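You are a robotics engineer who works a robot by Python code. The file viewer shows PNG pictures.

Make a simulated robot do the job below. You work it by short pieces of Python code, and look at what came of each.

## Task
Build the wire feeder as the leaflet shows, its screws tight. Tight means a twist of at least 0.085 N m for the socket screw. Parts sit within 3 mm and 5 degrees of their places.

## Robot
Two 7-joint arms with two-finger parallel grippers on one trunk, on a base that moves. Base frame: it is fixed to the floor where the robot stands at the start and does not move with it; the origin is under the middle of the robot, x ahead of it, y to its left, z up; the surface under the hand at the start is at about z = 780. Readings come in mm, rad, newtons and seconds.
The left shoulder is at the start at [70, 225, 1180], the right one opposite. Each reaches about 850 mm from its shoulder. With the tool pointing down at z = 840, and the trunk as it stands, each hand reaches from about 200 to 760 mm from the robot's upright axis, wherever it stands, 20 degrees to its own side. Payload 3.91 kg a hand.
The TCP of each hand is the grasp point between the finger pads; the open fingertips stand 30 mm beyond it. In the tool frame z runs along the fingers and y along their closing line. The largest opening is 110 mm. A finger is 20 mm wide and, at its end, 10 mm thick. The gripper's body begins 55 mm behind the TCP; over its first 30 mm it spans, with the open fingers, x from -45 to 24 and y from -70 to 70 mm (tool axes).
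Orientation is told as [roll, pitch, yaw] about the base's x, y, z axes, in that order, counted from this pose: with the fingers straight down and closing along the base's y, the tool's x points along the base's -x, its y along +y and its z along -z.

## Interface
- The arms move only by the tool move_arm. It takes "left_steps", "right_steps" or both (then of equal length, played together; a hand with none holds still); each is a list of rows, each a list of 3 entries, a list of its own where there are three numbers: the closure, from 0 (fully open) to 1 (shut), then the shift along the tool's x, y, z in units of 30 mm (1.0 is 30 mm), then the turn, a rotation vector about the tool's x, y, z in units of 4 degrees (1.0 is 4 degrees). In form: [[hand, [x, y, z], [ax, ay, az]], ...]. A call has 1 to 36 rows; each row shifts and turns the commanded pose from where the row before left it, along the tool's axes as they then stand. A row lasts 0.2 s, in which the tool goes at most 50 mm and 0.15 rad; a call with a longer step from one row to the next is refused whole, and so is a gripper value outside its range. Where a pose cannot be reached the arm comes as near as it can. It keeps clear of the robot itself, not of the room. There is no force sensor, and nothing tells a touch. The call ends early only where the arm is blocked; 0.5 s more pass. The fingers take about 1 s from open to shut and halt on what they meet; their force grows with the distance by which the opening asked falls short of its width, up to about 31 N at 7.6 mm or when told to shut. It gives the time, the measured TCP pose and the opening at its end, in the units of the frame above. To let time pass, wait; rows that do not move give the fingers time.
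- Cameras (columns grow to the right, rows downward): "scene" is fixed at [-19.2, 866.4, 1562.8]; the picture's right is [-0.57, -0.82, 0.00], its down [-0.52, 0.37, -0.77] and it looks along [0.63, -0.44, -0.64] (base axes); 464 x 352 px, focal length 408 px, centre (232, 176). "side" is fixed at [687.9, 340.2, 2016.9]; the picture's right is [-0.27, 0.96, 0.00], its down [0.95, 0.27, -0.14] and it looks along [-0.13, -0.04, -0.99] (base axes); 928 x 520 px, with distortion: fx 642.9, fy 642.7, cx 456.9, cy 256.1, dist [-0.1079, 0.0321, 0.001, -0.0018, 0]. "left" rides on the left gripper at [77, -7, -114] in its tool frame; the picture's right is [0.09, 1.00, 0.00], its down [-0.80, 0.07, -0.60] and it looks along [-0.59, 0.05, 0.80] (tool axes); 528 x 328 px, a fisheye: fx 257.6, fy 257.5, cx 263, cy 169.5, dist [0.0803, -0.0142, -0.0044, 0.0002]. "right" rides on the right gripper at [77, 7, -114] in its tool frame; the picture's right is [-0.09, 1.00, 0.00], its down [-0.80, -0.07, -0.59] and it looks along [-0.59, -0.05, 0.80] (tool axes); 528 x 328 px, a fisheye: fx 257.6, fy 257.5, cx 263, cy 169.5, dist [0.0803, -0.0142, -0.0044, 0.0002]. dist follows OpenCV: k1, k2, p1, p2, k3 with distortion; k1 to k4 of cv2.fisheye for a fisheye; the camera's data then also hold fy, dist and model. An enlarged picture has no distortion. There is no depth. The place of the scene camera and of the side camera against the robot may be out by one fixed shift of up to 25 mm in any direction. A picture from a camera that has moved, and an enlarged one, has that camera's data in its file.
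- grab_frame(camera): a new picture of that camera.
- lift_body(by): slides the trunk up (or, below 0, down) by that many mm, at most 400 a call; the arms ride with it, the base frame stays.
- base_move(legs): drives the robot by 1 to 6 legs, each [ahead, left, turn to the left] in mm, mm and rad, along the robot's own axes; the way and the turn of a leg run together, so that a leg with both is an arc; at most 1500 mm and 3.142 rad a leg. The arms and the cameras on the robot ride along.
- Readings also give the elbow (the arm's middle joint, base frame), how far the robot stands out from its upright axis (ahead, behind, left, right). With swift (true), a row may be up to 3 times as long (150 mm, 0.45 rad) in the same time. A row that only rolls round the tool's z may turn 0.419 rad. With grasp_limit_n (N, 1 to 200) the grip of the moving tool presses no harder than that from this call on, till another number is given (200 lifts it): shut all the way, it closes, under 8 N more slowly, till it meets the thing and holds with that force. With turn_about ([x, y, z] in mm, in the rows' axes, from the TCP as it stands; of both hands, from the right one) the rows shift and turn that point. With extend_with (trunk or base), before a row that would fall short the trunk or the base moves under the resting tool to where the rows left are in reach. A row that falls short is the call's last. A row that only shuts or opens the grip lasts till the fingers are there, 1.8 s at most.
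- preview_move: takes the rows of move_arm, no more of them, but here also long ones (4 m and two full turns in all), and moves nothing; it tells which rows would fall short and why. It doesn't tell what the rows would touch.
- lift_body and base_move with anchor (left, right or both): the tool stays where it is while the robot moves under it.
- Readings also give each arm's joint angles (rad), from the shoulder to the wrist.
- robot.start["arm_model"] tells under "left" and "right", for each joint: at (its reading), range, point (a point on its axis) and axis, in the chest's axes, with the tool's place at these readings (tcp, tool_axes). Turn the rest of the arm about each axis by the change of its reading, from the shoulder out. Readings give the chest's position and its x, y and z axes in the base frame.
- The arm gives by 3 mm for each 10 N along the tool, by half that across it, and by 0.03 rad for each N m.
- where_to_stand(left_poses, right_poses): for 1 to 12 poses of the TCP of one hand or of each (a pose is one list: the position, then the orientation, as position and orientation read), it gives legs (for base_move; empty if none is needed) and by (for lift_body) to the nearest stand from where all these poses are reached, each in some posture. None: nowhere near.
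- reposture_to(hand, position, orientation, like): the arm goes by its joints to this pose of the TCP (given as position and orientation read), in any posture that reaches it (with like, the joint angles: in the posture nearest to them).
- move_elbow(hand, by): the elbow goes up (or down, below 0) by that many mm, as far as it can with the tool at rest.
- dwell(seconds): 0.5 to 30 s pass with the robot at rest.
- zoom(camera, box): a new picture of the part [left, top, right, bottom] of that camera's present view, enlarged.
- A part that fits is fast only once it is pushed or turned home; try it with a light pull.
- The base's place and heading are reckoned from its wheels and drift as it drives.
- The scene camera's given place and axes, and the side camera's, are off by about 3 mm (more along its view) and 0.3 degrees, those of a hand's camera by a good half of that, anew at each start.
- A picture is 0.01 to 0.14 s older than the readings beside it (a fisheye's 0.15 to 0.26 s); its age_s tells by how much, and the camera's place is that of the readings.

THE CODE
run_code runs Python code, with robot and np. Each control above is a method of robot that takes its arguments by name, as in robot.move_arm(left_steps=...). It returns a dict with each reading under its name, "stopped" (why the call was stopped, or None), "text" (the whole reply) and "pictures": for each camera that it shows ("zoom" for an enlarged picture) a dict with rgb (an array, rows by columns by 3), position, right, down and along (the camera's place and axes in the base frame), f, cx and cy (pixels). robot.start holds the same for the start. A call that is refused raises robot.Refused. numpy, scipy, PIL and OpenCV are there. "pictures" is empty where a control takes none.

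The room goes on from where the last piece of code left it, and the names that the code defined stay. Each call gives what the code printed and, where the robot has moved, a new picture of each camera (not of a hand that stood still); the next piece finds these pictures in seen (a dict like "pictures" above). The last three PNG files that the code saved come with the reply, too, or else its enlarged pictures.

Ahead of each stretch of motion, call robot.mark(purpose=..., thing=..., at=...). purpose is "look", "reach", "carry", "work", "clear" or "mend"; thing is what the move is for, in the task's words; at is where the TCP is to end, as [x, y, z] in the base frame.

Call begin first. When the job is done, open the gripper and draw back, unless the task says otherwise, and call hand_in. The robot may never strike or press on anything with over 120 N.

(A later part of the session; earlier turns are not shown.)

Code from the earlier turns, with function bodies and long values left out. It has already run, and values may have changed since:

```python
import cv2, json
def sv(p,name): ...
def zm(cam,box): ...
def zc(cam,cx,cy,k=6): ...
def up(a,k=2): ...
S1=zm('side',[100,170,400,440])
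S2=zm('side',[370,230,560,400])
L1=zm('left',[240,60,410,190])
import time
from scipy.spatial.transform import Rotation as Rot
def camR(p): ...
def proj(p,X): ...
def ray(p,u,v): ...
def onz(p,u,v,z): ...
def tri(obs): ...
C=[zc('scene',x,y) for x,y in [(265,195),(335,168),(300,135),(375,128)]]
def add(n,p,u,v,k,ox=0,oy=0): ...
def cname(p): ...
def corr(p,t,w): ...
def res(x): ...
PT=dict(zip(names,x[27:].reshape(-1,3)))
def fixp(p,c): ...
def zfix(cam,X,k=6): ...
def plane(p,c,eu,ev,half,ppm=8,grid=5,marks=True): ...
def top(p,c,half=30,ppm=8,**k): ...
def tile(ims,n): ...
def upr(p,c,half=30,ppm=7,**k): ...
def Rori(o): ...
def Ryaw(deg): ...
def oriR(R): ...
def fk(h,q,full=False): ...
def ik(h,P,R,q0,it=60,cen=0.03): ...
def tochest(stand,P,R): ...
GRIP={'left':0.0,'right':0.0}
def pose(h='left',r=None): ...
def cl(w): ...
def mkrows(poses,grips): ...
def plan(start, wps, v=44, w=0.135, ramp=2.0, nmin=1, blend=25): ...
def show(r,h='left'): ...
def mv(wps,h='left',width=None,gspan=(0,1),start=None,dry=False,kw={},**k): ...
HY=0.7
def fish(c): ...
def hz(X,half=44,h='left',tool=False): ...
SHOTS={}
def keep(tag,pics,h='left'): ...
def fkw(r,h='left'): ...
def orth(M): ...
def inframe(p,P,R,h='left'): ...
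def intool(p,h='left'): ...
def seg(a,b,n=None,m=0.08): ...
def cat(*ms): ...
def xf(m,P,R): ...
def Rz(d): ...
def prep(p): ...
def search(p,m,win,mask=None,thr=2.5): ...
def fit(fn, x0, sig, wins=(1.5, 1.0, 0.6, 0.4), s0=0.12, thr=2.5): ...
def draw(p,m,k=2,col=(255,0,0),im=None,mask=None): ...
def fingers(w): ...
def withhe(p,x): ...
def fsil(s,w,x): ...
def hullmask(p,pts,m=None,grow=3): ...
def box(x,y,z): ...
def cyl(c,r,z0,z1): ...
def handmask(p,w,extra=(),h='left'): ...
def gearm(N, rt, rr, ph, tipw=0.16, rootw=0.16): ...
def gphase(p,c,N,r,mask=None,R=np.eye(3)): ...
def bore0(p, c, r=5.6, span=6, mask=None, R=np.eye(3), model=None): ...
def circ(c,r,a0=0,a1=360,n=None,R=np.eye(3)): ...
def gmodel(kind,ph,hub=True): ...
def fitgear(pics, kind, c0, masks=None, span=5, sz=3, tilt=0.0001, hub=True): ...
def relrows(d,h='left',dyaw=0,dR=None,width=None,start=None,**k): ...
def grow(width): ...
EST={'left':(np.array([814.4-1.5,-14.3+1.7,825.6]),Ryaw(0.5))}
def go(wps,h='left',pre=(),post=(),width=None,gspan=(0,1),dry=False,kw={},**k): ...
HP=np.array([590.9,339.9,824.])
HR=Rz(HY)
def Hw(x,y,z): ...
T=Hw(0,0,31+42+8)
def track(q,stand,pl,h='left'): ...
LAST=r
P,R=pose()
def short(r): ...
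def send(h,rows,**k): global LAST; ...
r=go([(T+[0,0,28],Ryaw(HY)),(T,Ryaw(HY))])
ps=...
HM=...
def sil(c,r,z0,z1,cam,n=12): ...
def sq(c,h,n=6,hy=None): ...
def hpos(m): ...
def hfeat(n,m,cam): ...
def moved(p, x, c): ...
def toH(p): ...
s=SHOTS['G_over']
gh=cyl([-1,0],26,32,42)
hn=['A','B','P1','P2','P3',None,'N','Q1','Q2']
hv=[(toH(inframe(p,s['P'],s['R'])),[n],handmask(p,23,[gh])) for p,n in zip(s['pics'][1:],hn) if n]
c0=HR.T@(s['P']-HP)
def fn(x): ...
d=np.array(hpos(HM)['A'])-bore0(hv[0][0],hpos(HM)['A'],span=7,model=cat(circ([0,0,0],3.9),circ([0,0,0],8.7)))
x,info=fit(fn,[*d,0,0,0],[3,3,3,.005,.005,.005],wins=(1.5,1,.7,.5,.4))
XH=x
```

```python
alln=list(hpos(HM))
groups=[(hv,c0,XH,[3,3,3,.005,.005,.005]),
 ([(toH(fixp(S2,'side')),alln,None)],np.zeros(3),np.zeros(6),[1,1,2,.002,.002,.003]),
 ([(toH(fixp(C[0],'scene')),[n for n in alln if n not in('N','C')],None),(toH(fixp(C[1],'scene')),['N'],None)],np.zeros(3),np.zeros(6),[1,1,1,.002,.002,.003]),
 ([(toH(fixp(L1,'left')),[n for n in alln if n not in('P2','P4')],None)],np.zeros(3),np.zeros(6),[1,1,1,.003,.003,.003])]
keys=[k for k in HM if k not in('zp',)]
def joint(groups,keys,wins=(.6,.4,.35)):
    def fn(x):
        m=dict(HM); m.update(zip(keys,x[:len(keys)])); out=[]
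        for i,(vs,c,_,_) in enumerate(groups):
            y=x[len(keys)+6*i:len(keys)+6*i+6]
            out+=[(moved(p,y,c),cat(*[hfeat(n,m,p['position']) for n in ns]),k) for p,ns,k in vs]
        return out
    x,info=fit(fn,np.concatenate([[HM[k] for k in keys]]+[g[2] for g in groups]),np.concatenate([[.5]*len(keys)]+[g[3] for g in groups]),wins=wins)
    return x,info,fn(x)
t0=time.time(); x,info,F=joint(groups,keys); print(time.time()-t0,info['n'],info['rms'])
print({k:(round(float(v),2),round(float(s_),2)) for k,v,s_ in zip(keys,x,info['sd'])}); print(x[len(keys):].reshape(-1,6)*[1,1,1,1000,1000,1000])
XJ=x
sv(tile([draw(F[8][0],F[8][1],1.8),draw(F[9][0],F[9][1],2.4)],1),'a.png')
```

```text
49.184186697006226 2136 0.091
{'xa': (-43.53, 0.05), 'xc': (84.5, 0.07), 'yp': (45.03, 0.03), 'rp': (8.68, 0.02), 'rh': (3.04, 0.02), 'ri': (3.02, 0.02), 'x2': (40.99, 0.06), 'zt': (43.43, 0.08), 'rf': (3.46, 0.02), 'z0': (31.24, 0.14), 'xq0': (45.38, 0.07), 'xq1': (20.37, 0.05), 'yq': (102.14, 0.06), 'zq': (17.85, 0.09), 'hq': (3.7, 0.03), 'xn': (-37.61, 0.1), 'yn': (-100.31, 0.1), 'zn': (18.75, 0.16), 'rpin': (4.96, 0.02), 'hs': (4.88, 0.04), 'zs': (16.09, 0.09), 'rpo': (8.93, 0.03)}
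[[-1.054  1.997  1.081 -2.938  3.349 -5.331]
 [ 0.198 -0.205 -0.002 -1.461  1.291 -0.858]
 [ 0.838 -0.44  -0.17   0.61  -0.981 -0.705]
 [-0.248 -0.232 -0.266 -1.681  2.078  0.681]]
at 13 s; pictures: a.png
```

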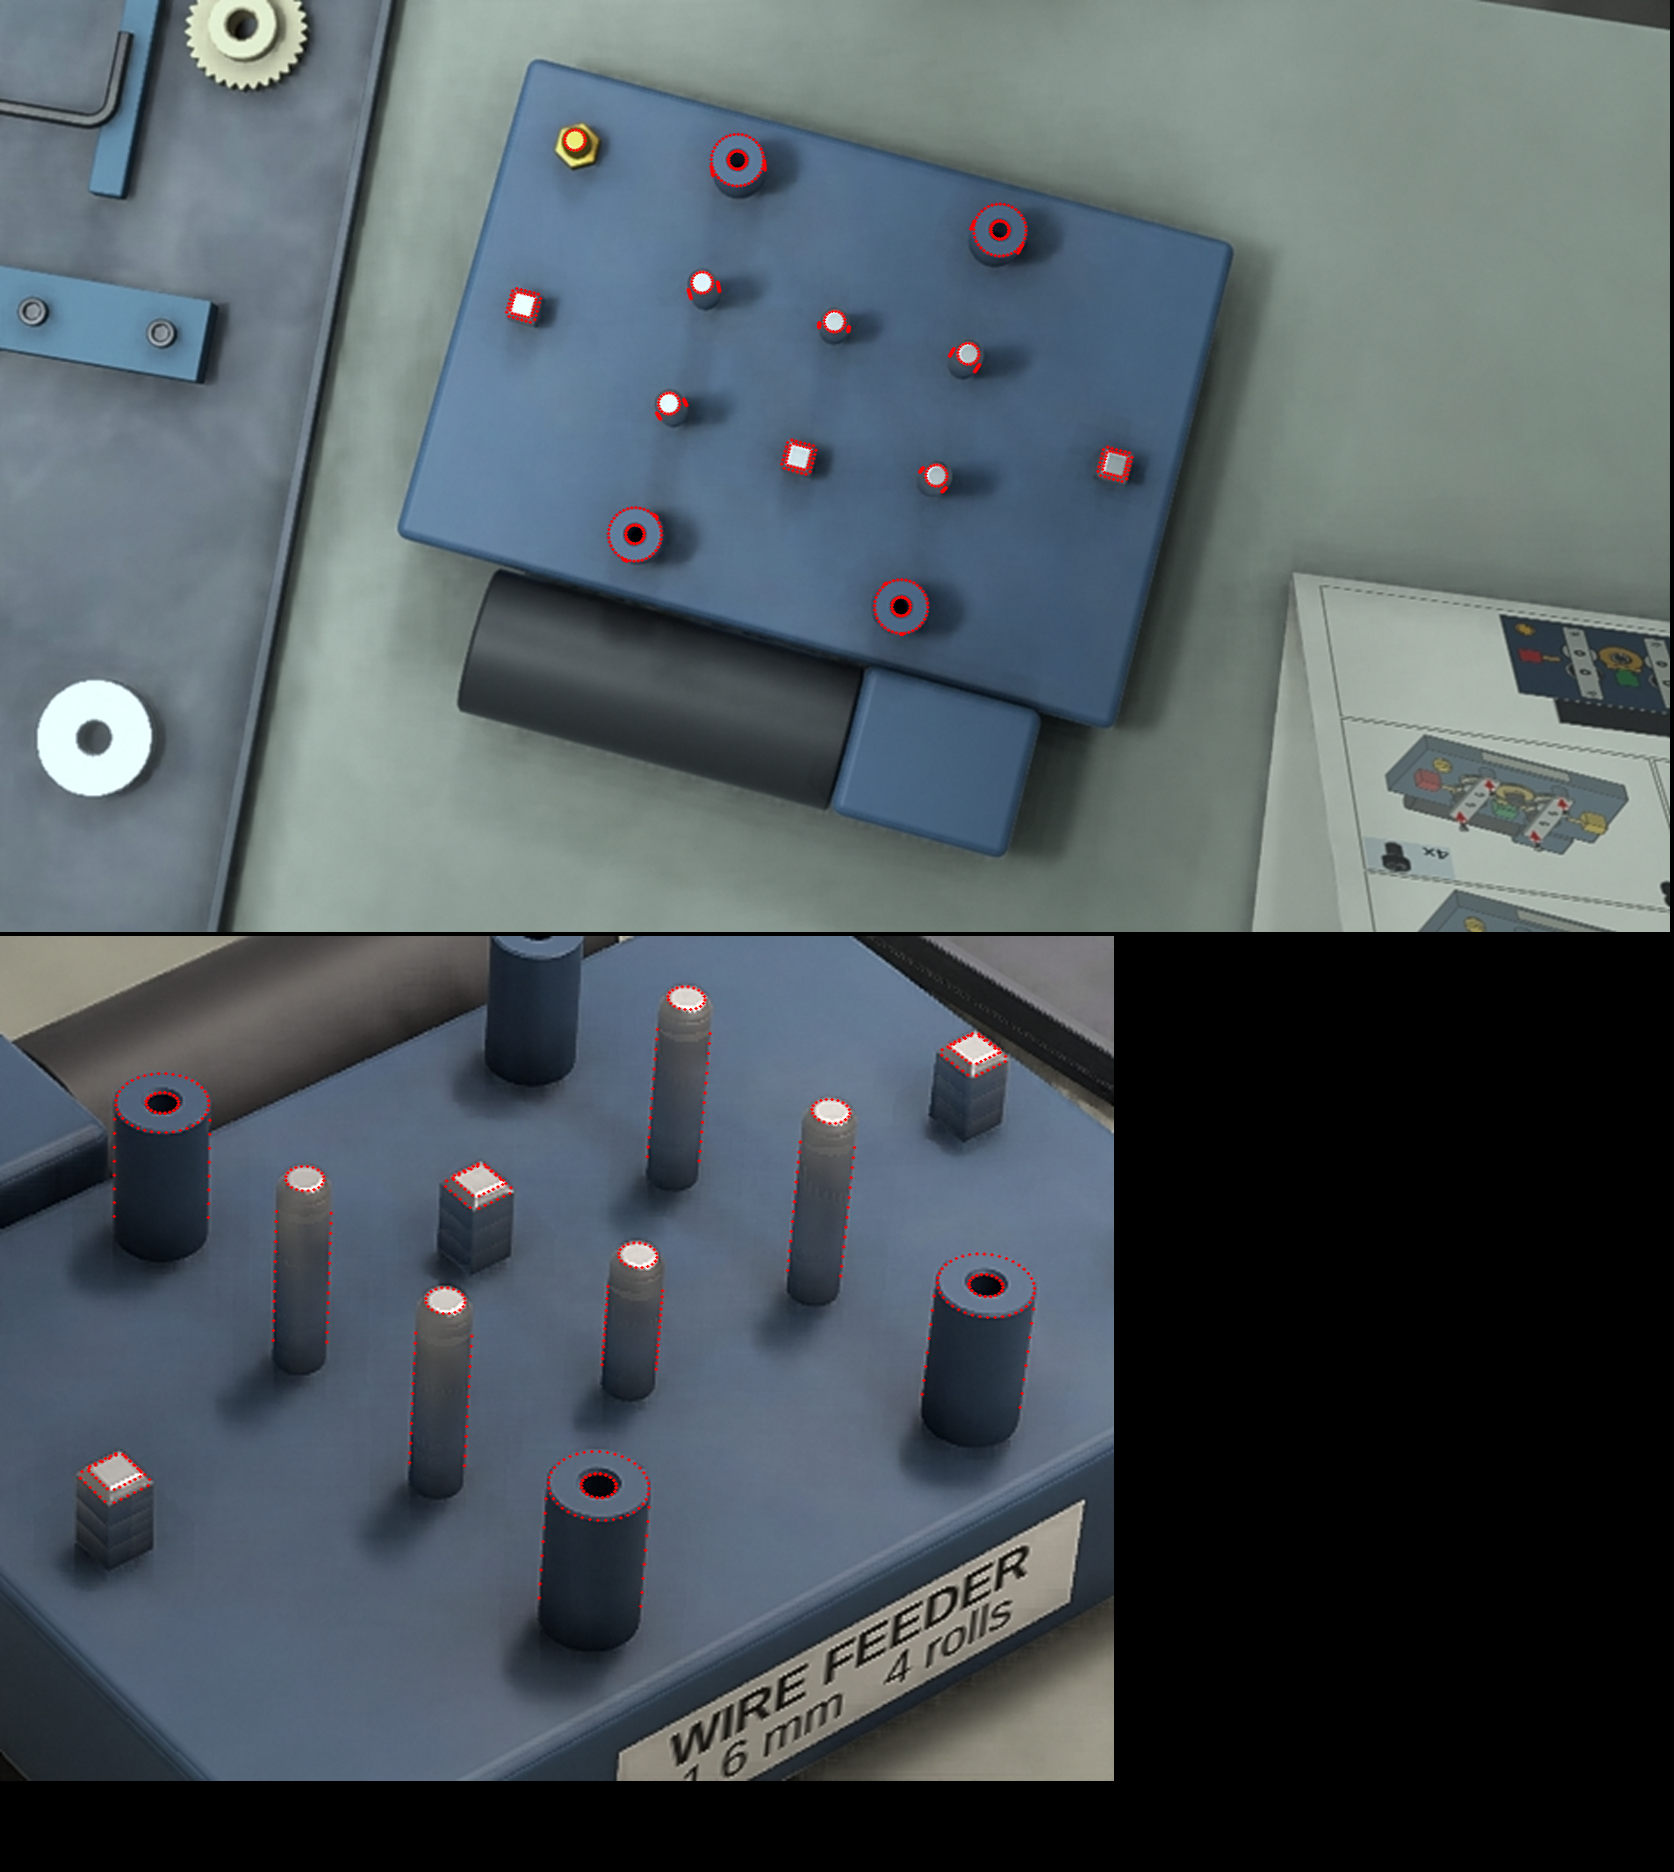

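```python
HM.update(rh=3.8,ri=3.0,rp=8.62,rf=3.4,hq=3.65,hs=4.9,zt=43,z0=31,zq=17.3,zs=15.5,zn=18.3,rpin=4.97,rpo=8.95)
def fromH(p,x,c):
    Rm=Rot.from_rotvec(x[3:6]).as_matrix(); return c+x[:3],Rm
def hocc(p,n,skip=()):
    return None
PLACED=[]   # occluders in housing frame (point clouds)
def locate(names,held=(),h='left',start=None,extra=None,span=5,ret=False,sig=(3,3,3,.004,.004,.005),half=40,feat=None):
    P,R=start or pose(h); w=LAST[h+'_width']; hp_=hpos(HM); vs=[]; feat=feat or {}
    for n in names:
        c=np.array(hp_[n],float) if n in hp_ else feat[n][0]
        p=hz(Hw(*(c-[0,0,3])),half,h); q=toH(inframe(p,P,R,h)); k=handmask(p,w,held,h)
        for o in PLACED:
            if n not in o[1]: k=hullmask(q,o[0],k,1)
        vs.append((q,n,k))
    c0=HR.T@(P-HP)
    mod=lambda n,p: feat[n][1](p['position']) if n in feat else hfeat(n,HM,p['position'])
    M=[mod(n,p) for p,n,k in vs]
    # coarse: common shift
    d=np.arange(-span,span+.01,.4); D=np.stack(np.meshgrid(d,d,indexing='ij'),-1).reshape(-1,2); D=np.c_[D,np.zeros(len(D))]; sc=np.zeros(len(D))
    for (p,n,k),m in zip(vs,M):
        g=cv2.GaussianBlur(prep(p),(0,0),1.5); X=m[0][None]-D[:,None]; uv=proj(p,X); t=proj(p,X+.05*m[1][None])-uv; t/=np.linalg.norm(t,axis=-1,keepdims=True); nn=np.stack([t[...,1],-t[...,0]],-1)
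        f=lambda q:cv2.remap(g,(q[...,0]-.5).astype(np.float32),(q[...,1]-.5).astype(np.float32),cv2.INTER_LINEAR,borderMode=cv2.BORDER_REPLICATE)
        e=np.minimum(np.linalg.norm(f(uv+3*nn)-f(uv-3*nn),axis=-1),20); ii=np.clip(uv.astype(int),0,527); sc+=(e*(k[ii[...,1],ii[...,0]]==0)).sum(1)
    d0=D[np.argmax(sc)]
    fn=lambda x:[(moved(p,x,c0),m,k) for (p,n,k),m in zip(vs,M)]
    x,info=fit(fn,[*d0,0,0,0],sig,wins=(1.5,1,.7,.5,.35,.3))
    Pw=HP+HR@(c0+x[:3]); Rw=HR@Rot.from_rotvec(x[3:]).as_matrix()@HR.T@R
    print('locate: TCP in H',(c0+x[:3]).round(2),'ori',np.degrees(oriR(Rw)).round(2),'vs est',(Pw-EST[h][0]).round(2),'n',info['n'],'rms',info['rms'],'sd',info['sd'][:3].round(2))
    global LOCF; LOCF=fn(x)
    return Pw,Rw
def locpic(k=1.1,n=4): return tile([draw(p,m,k,mask=mk)[int(60*k):-int(60*k),int(60*k):-int(60*k)] for p,m,mk in LOCF],n)
def H(X): return HR.T@(np.asarray(X)-HP)
def heldgear(kind,Pw,Rw,z=32,h='left'):
    p=hz([0,0,28],50,h,tool=True); q=inframe(p,Pw,Rw,h)
    x,info,F=fitgear([q],kind,Pw+Rw@[0,0,z],[handmask(p,LAST[h+'_width'])],span=2.5,tilt=.01,sz=1)
    print('held gear: H',H(x[:3]).round(2),'phase',round(x[3]-HY,2),'tilt',np.degrees(x[4:]).round(2),'tool',(Rw.T@(x[:3]-Pw)).round(2),info['n'],info['rms']); return x,F
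Pw,Rw=locate(['A','B','P1','P2','N','Q1','Q2'],[gh])
xg,F=heldgear('G',Pw,Rw)
sv(tile([locpic(1.0),draw(F[0][0],F[0][1],1.5,mask=F[0][2])],1),'a.png')
```

```text
locate: TCP in H [-1.78 -1.95 83.48] ori [-0.31  0.14  0.79] vs est [-1.76 -1.97  2.48] n 297 rms 0.068 sd [0.1  0.08 0.09]
held gear: H [-0.76 -2.14 51.17] phase -0.54 tilt [-0.15  0.12] tool [-1.1  -0.01 32.31] 155 0.04
at 13 s; pictures: a.png
```

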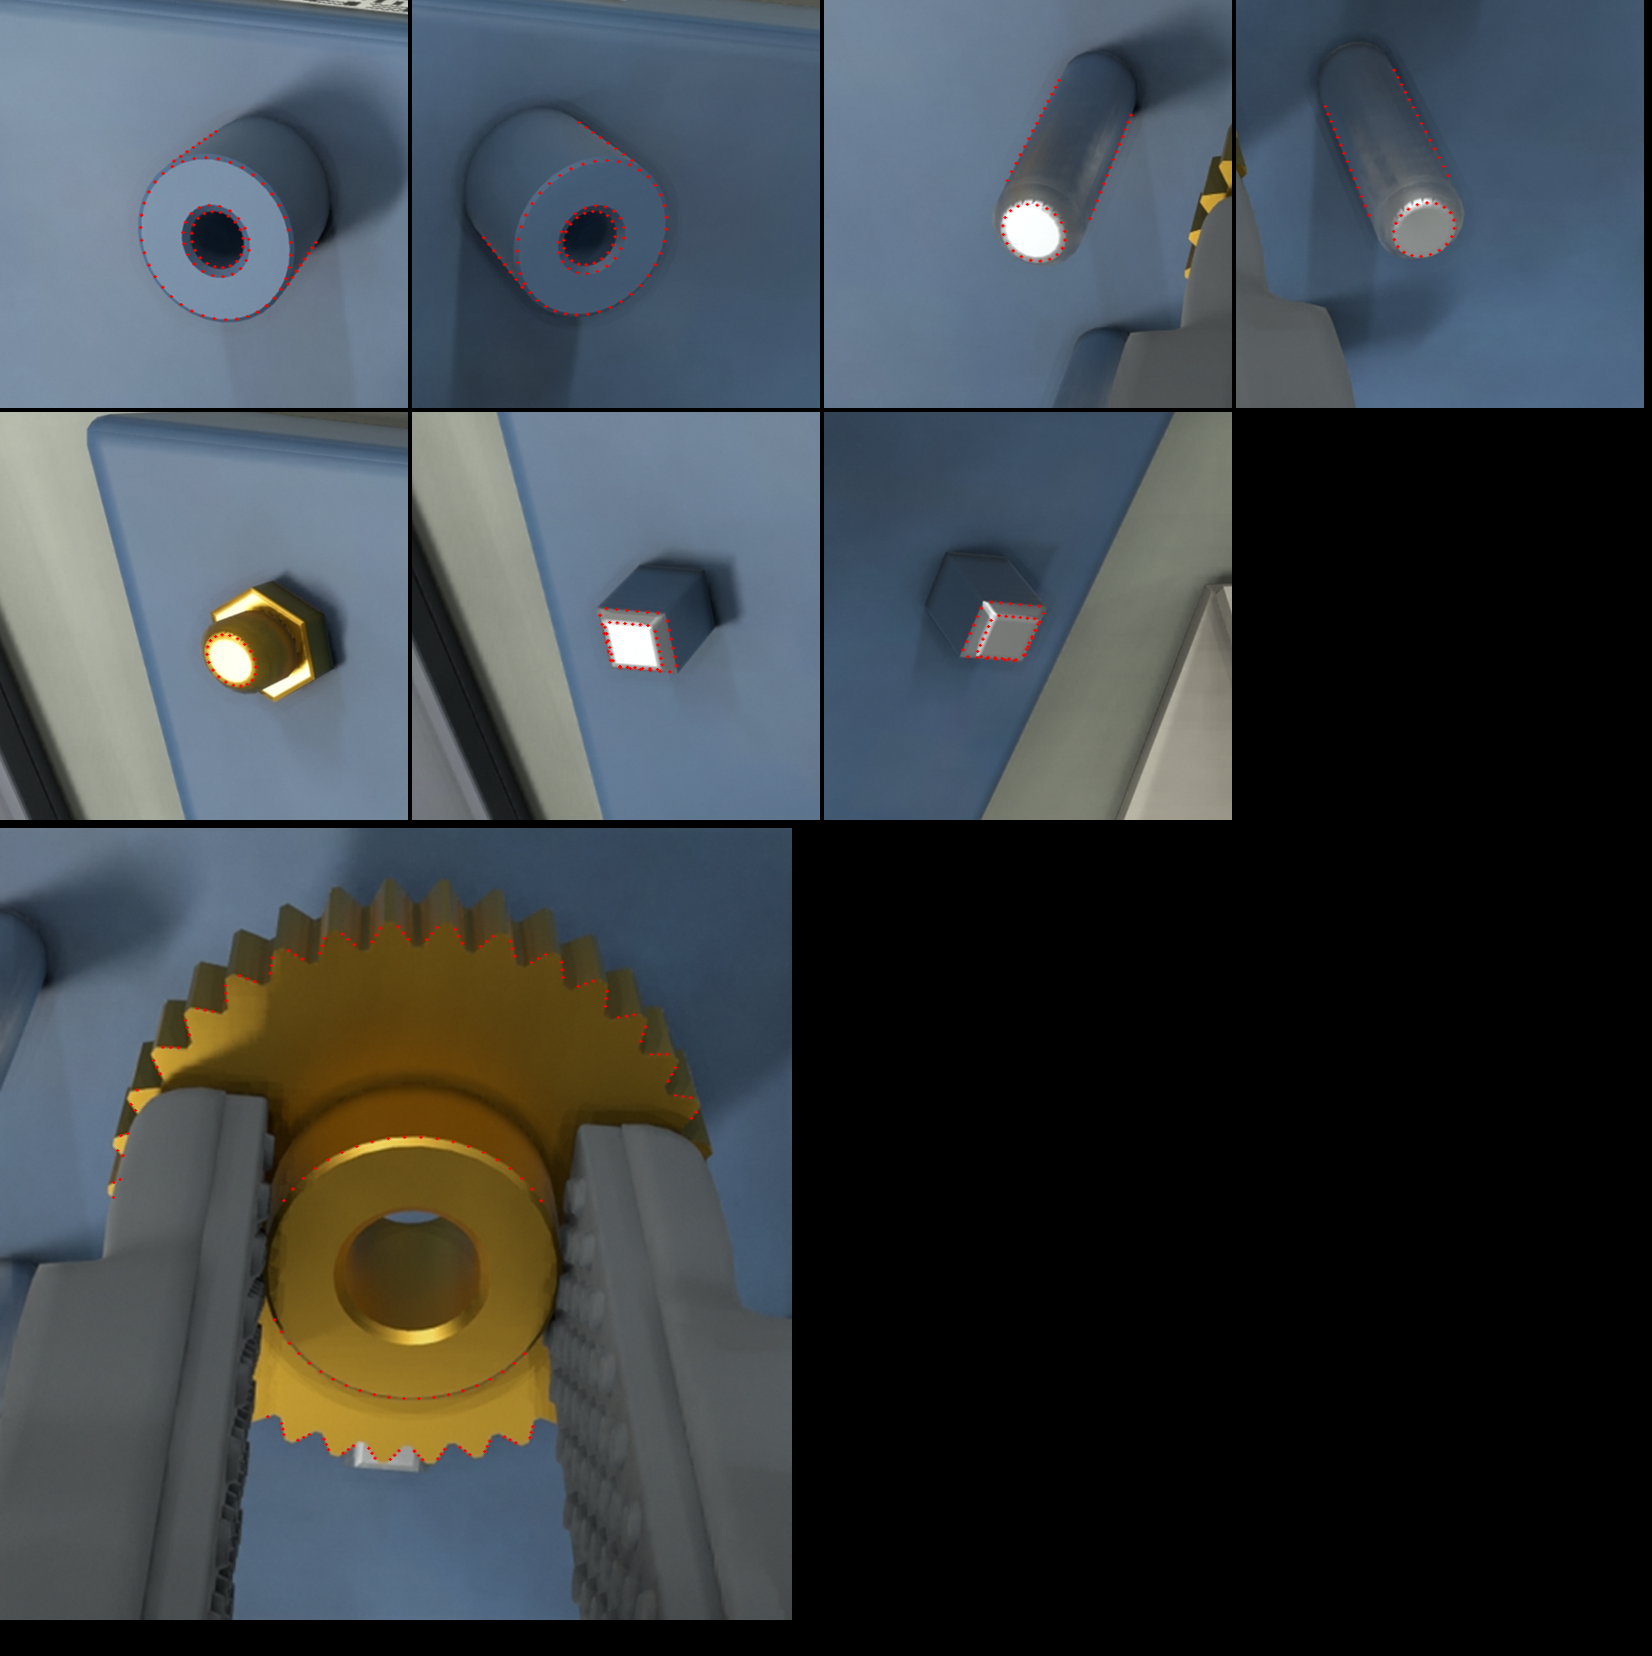

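```python
def aim(Pw,Rw,X,Xd,dR=np.eye(3),h='left'):
    EST[h]=(Pw.copy(),EST[h][1]); return (np.asarray(Xd)-dR@(np.asarray(X)-Pw),dR@EST[h][1])
EST['left']=(EST['left'][0],Rot.from_rotvec(np.radians([-.2,.07,.25])).as_matrix()@EST['left'][1])
dR=Ryaw(HY)@EST['left'][1].T
r=go([aim(Pw,Rw,xg[:3],Hw(0,0,43),dR)],v=10)
Pw,Rw=locate(['A','B','P1','P2','N','Q1','Q2'],[gh]); xg,F=heldgear('G',Pw,Rw)
```

```text
t 14.3 left [590.8, 337.7, 897.5] [ 0.17 -0.17  0.46] w 23.0 q [1.382, 1.97, -1.854, 1.497, -1.115, 0.101, 1.47] chest z 1270.5 
   reading-est [ 1.  -2.3 -1.8] [ 0.17 -0.17 -0.24]
locate: TCP in H [-1.19  0.77 74.1 ] ori [ 0.   -0.11  0.24] vs est [-0.13  0.69 -1.2 ] n 290 rms 0.061 sd [0.08 0.06 0.07]
held gear: H [-0.07  0.75 41.9 ] phase -1.1 tilt [ 0.09 -0.12] tool [-1.06 -0.01 32.21] 155 0.043
at 14 s; pictures: scene, left, side, 138_zoom.png, 139_zoom.png, 140_zoom.png
```

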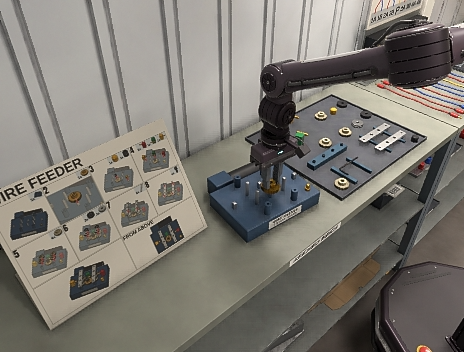

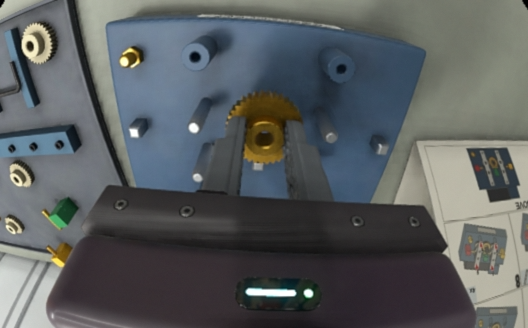

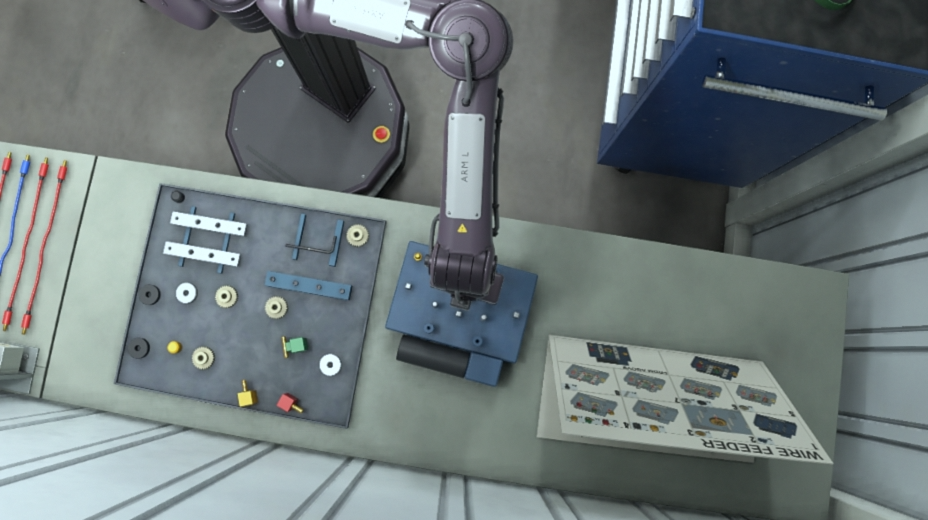

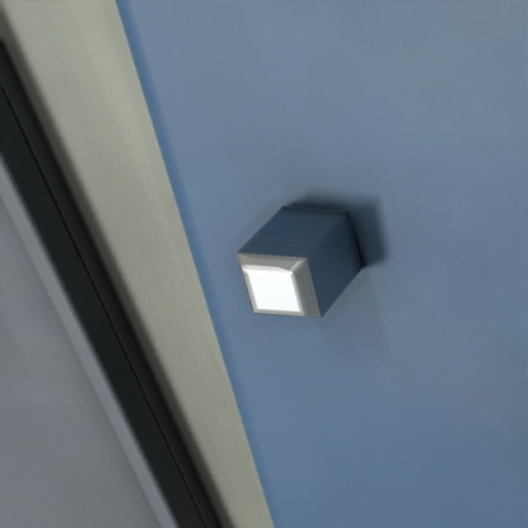

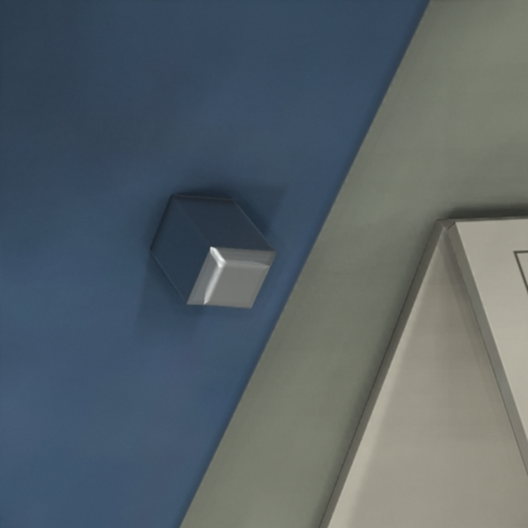

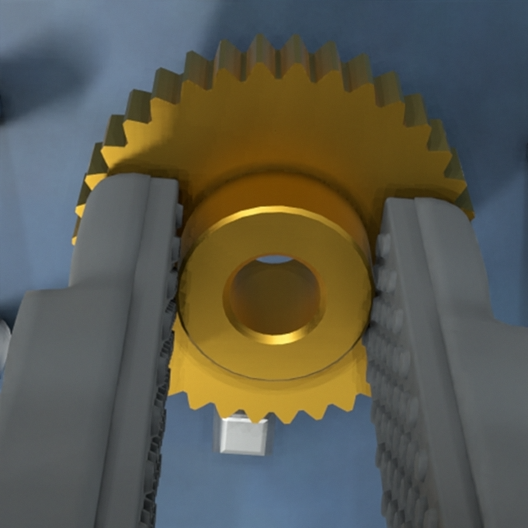

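```python
def nopic(): sv(np.zeros((8,8,3),np.uint8),'z.png')
a=aim(Pw,Rw,xg[:3],Hw(0,0,41.3)); b=(a[0]-[0,0,11],a[1])
r=go([a,b],v=4,blend=0.5,ramp=1)
Pw,Rw=locate(['A','B','P1','P2','N','Q1','Q2'],[gh]); xg,F=heldgear('G',Pw,Rw); nopic()
```

```text
t 15.4 left [591.4, 338.0, 887.0] [ 0.06 -0.17  0.46] w 23.0 q [1.381, 1.951, -1.892, 1.48, -1.073, 0.112, 1.477] chest z 1270.5 
   reading-est [ 1.6 -1.9  0.5] [ 0.06 -0.17 -0.24]
locate: TCP in H [-0.74  0.52 62.78] ori [ 0.05 -0.17  0.31] vs est [0.37 0.5  0.27] n 307 rms 0.062 sd [0.06 0.05 0.07]
held gear: H [ 0.39  0.52 30.62] phase -1.05 tilt [ 0.1  -0.19] tool [-1.03 -0.01 32.17] 158 0.042
at 15 s; pictures: scene, left, side, z.png
```

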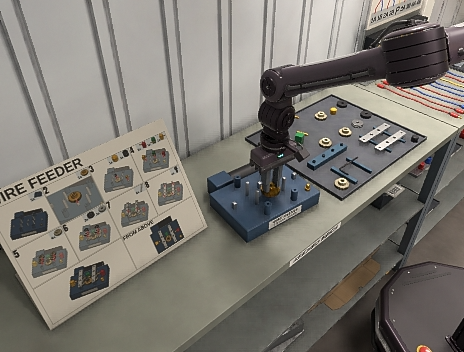

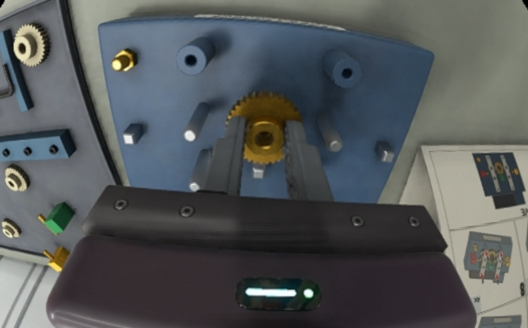

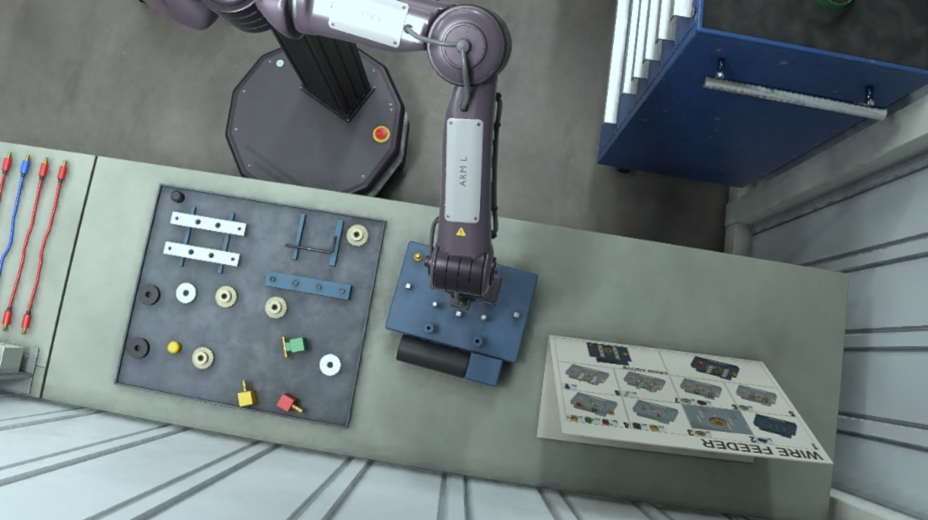

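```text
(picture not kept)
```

```python
r=go([aim(Pw,Rw,xg[:3],Hw(0,0,9.3))],v=7,ramp=1)
Pw,Rw=locate(['A','B','P1','P2','N','Q1','Q2'],[gh]); xg,F=heldgear('G',Pw,Rw); nopic()
```

```text
t 16.7 left [591.6, 338.0, 865.2] [ 0.06 -0.17  0.46] w 23.0 q [1.377, 1.916, -1.962, 1.454, -0.998, 0.127, 1.492] chest z 1270.6 
   reading-est [ 1.8 -1.9 -0.3] [ 0.06 -0.17 -0.24]
locate: TCP in H [-1.01  0.41 41.21] ori [ 0.03 -0.2   0.31] vs est [ 0.12  0.42 -0.26] n 307 rms 0.063 sd [0.04 0.04 0.06]
held gear: H [0.08 0.39 9.18] phase -1.05 tilt [ 0.08 -0.17] tool [-0.97 -0.03 32.03] 161 0.038
at 17 s; pictures: scene, left, side, z.png
```

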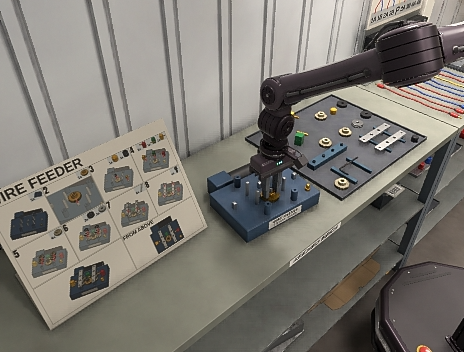

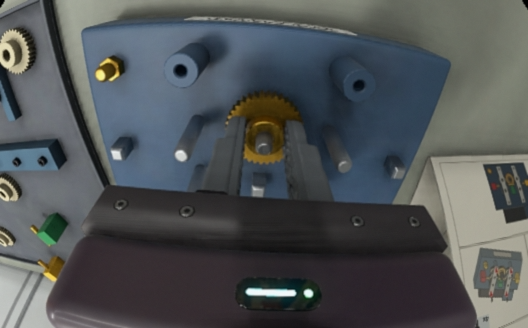

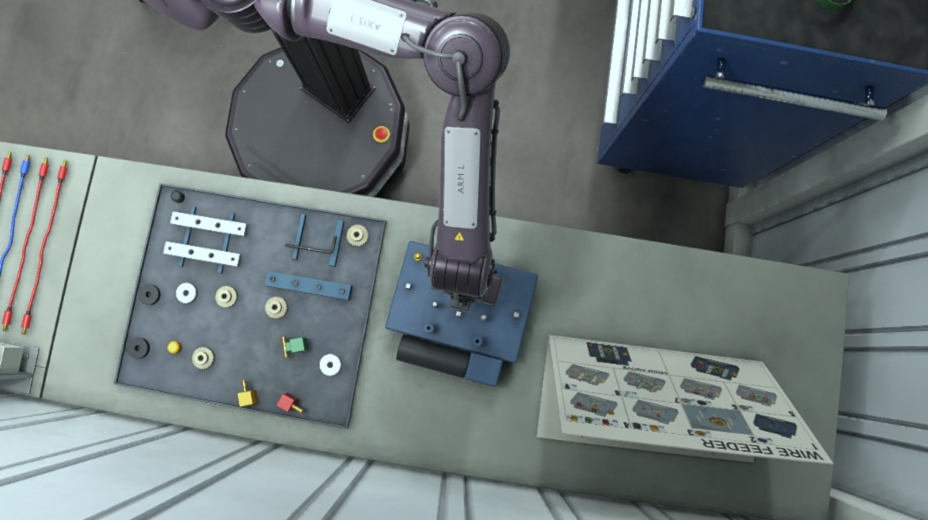

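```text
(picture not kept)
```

```python
vs=[]
for n in ['A','B']:
    c=np.array(hpos(HM)[n]); p=toH(inframe(hz(Hw(c[0],c[1],10),45),Pw,Rw)); d=p['position'][:2]-c[:2]; a=np.degrees(np.arctan2(d[1],d[0])); vs.append((p,c,a,8.95))
for n in ['P1','P2']:
    c=np.array(hpos(HM)[n]); p=toH(inframe(hz(Hw(c[0],c[1],10),45),Pw,Rw)); d=p['position'][:2]-c[:2]; a=np.degrees(np.arctan2(d[1],d[0])); vs.append((p,c,a,4.97))
for v in vs:
    fn=lambda x:[(v[0],circ([v[1][0],v[1][1],x[0]],v[3],v[2]-60,v[2]+60),None)]
    print(fit(fn,[-.5],[3],wins=(1,.7,.4),thr=1.5))
sv(tile([draw(v[0],circ([v[1][0],v[1][1],-1],v[3],v[2]-80,v[2]+80,n=12),1)[100:400,100:400] for v in vs],4),'a.png')
```

```text
(array([-0.514]), {'n': 14, 'rms': 0.063, 'sd': array([0.641])})
(array([-0.667]), {'n': 12, 'rms': 0.054, 'sd': array([0.548])})
(array([-0.68]), {'n': 9, 'rms': 0.089, 'sd': array([0.358])})
(array([-0.664]), {'n': 14, 'rms': 0.031, 'sd': array([0.239])})
at 17 s; pictures: a.png
```

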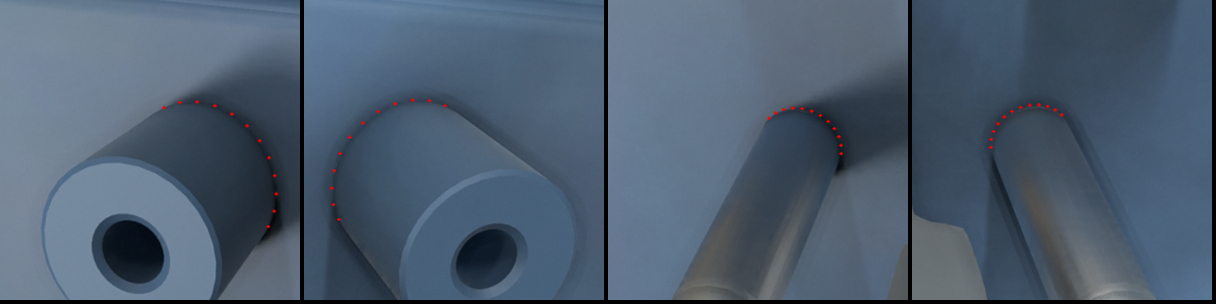

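```python
ZT=-0.7
EST['left']=(Pw.copy(),EST['left'][1]); P=Pw
ck=np.array([PT['capk'][0],PT['capk'][1],803.])
for yw in (-10,-25):
    rows=go([(P+[0,0,55],Ryaw(HY)),([640,100,915],Ryaw(yw/2)),([590,-190,900],Ryaw(yw)),(ck+[0,0,52],Ryaw(yw))],pre=grow(38),dry=True)
```

```text
19 rows every row is in reach
19 rows every row is in reach
at 17 s; pictures: scene, side
```

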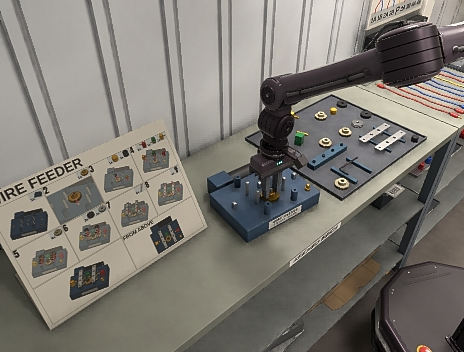

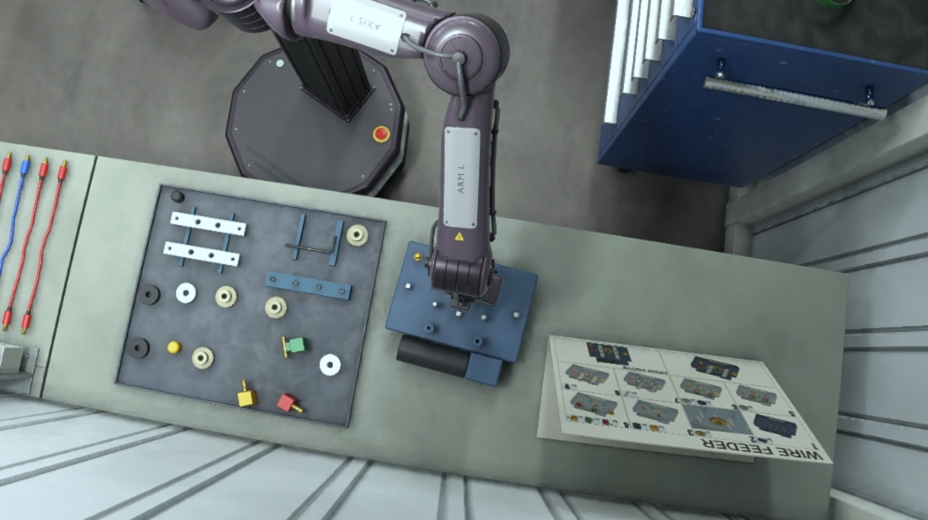

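```python
def mark(p,t,at): robot.mark(purpose=p,thing=t,at=[round(float(v),1) for v in at])
def clear(thing,width,dz,h='left',v=30):
    P,R=EST[h]; mark('clear',thing,P+[0,0,dz]); return go([(P+[0,0,dz],R)],h=h,pre=grow(width),v=v,ramp=1.5)
clear('drive gear',38,48)
mark('reach','black cap',ck+[0,0,15])
r=go([([630,100,915],Ryaw(-5)),([585,-200,890],Ryaw(-10)),(ck+[0,0,50],Ryaw(-10))])
pc=hz(ck-[0,0,8],40)
sv(tile([pc['rgb'],hz([0,0,50],80,tool=True)['rgb']],2),'a.png')
```

```text
t 18.6 left [590.8, 339.1, 915.9] [-0.06 -0.17  0.46] w 38.5 q [1.351, 1.99, -1.78, 1.51, -1.159, 0.112, 1.464] chest z 1270.5 
   reading-est [ 0.9 -1.2  2.7] [-0.06 -0.17 -0.24]
t 22.5 left [563.3, -256.3, 852.3] [ 0.52 -0.11 -9.91] w 38.5 q [1.154, 0.576, -1.618, 1.88, -1.415, -0.424, 3.03] chest z 1269.7 
   reading-est [-1.5 -1.3 -0.7] [ 0.49 -0.2   0.09]
at 23 s; pictures: scene, left, side, a.png
```

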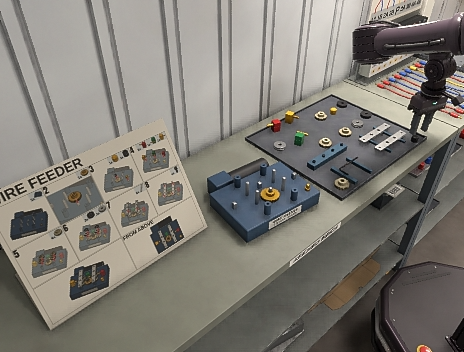

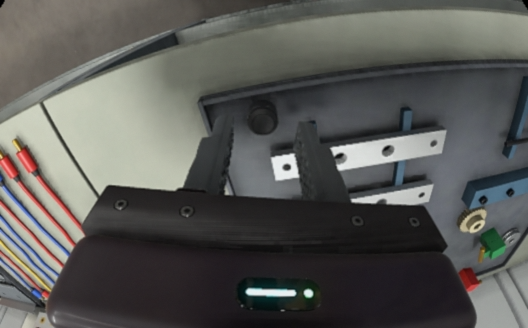

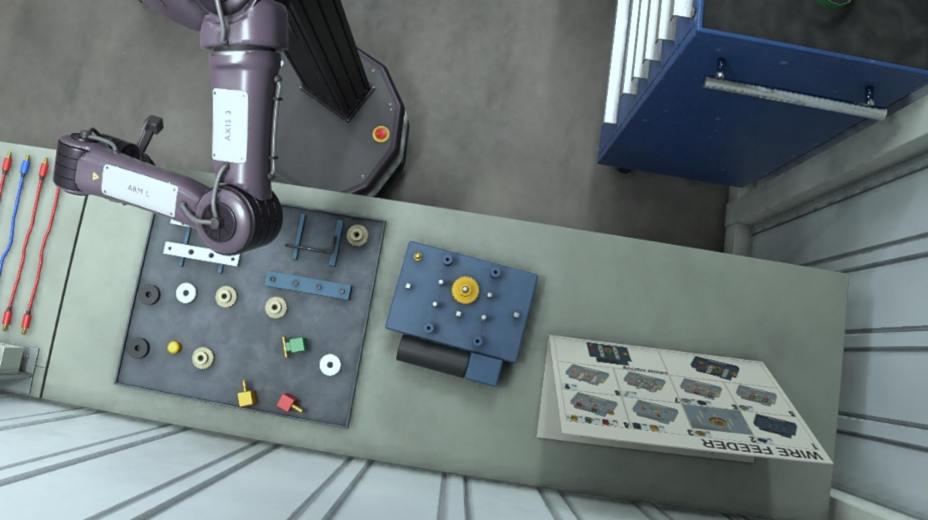

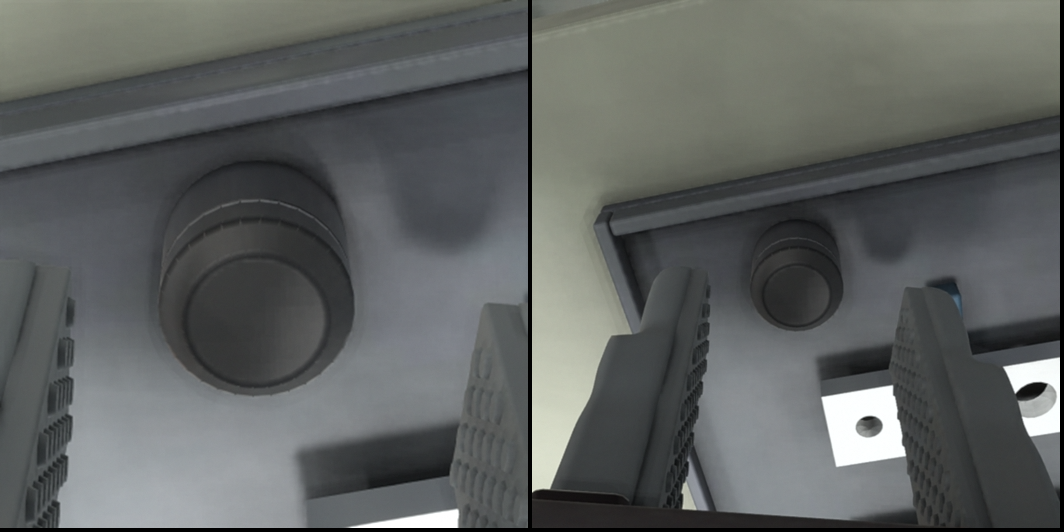

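```python
def capm(c,cam,hs=16,r=11,Rm=np.eye(3),hl=11):
    camc=Rm.T@(np.array(cam)-c); a=np.degrees(np.arctan2(camc[1],camc[0]))
    m=cat(circ([0,0,0],r,a-70,a+70,n=24),circ([0,0,hs],r,a+100,a+260,n=28),sil(np.zeros(3),r,1,hs-1,camc,8))
    return xf(m,c,Rm)
P,R=pose(); p=inframe(pc,P,R)
c=bore0(p,np.array([ck[0],ck[1],783.5]),model=capm(np.zeros(3),p['position']-ck+[0,0,19]))
fn=lambda x:[(p,capm(x[:3],p['position'],x[3],x[4]),None)]
x,info=fit(fn,[*c,16,11],[3,3,1.5,2,.3]); print(x,info)
# same cap from the scene and side cameras at the start
ps=fixp(S1,'side'); pz=zfix('scene',PT['capy'])
fn2=lambda x:[(q,capm(x[:3],q['position'],x[3],x[4]),None) for q in (pz,zfix_side)]
zfix_side=zfix('side',PT['capy'])
x2,info=fit(fn2,[*PT['capy'][:2],783.5,16,11],[3,3,1.5,2,.5]); print(x2,info)
ims=[draw(*fn(x)[0][:2],1),draw(*fn2(x2)[0][:2],3)[330:730,500:900], top(p,[x[0],x[1],x[2]+7.5],30,7)]
sv(tile(ims,3),'a.png')
```

```text
[ 567.095 -257.45   783.485   16.46    11.007] {'n': 53, 'rms': 0.052, 'sd': array([0.637, 0.077, 1.407, 0.504, 0.124])}
[ 844.596 -163.267  783.416   17.319   10.851] {'n': 121, 'rms': 0.107, 'sd': array([0.058, 0.078, 0.124, 0.225, 0.055])}
at 23 s; pictures: a.png
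```

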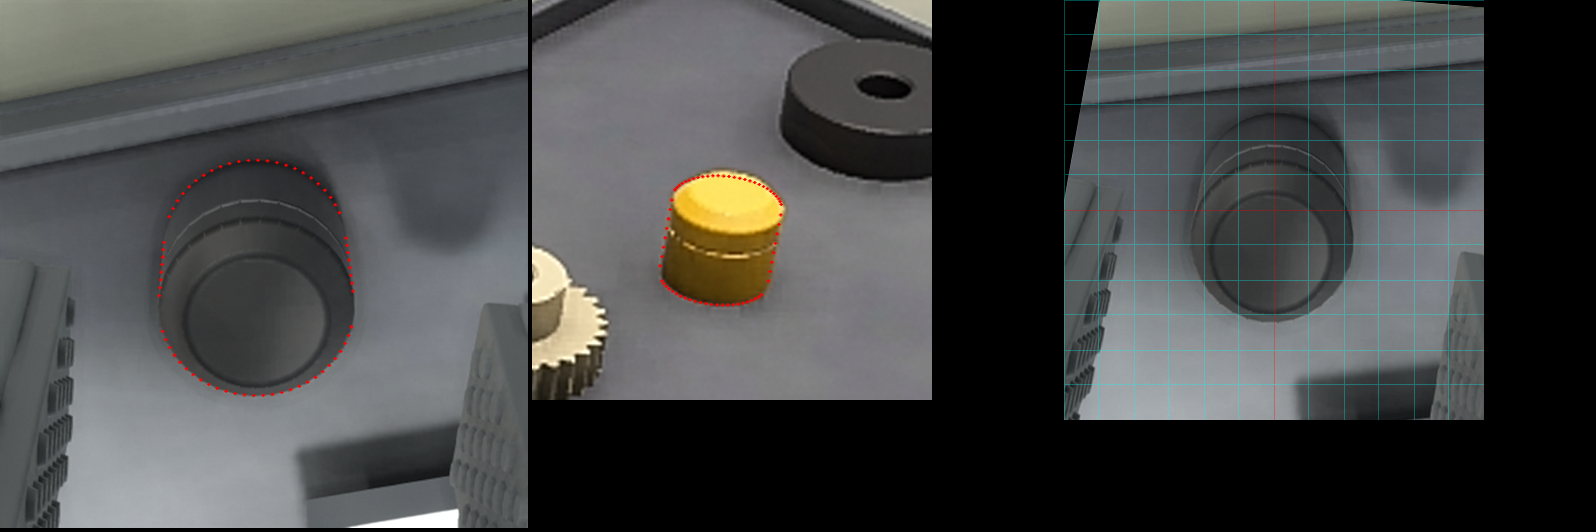

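```python
def pick(Xtcp,Pw,R2,width,h='left',v=22,close=0,above=12):
    # Xtcp in the frame in which the hand stands at Pw
    E=EST[h][0]; d=np.asarray(Xtcp)-Pw
    wps=[(E+d+[0,0,above],R2),(E+d,R2)] if np.linalg.norm(d[:2])>2 and -d[2]>above+3 else [(E+d,R2)]
    return go(wps,h=h,width=width,gspan=(0,.5),v=v,ramp=1.5,blend=6,post=grow(close))
r=pick(x[:3]+[0,0,38],P,Ryaw(-12),32)
def heldcap(Pw,Rw,z=38,h='left',tilt=.004):
    p=hz([0,0,z-10],40,h,tool=True); q=inframe(p,Pw,Rw,h); k=handmask(p,LAST[h+'_width'])
    fn=lambda x:[(q,capm(x[:3],q['position'],16.5,11,Rot.from_rotvec([x[3],x[4],0]).as_matrix()),k)]
    c=Pw+Rw@[0,0,z]; c=bore0(q,c,span=2.5,mask=k,model=capm(np.zeros(3),q['position']-c))
    x,info=fit(fn,[*c,0,0],[2,2,.5,tilt,tilt],thr=1.5)
    print('held cap: H',H(x[:3]).round(2),'tilt',np.degrees(x[3:]).round(2),'tool',(Rw.T@(x[:3]-Pw)).round(2),info['n'],info['rms']); return x,fn(x)
P,R=pose(); xc,F=heldcap(P,R)
# floor height under the hand, from the bar's holes
def barholes(P,R,ns):
    vs=[(inframe(hz(PT[n],40),P,R),n) for n in ns]; return vs
sv(draw(F[0][0],F[0][1],1.2,mask=F[0][2]),'a.png')
```

```text
t 24.8 left [567.4, -255.3, 820.7] [  0.46  -0.06 -11.86] w 21.1 q [1.157, 0.557, -1.712, 1.805, -1.299, -0.429, 2.93] chest z 1269.8 
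   reading-est [-1.2  0.8 -1.5] [ 0.44 -0.15  0.14]
held cap: H [ -29.85 -594.76  -41.01] tilt [0.01 0.02] tool [-0.84  0.01 37.72] 40 0.083
at 25 s; pictures: scene, left, side, a.png
```

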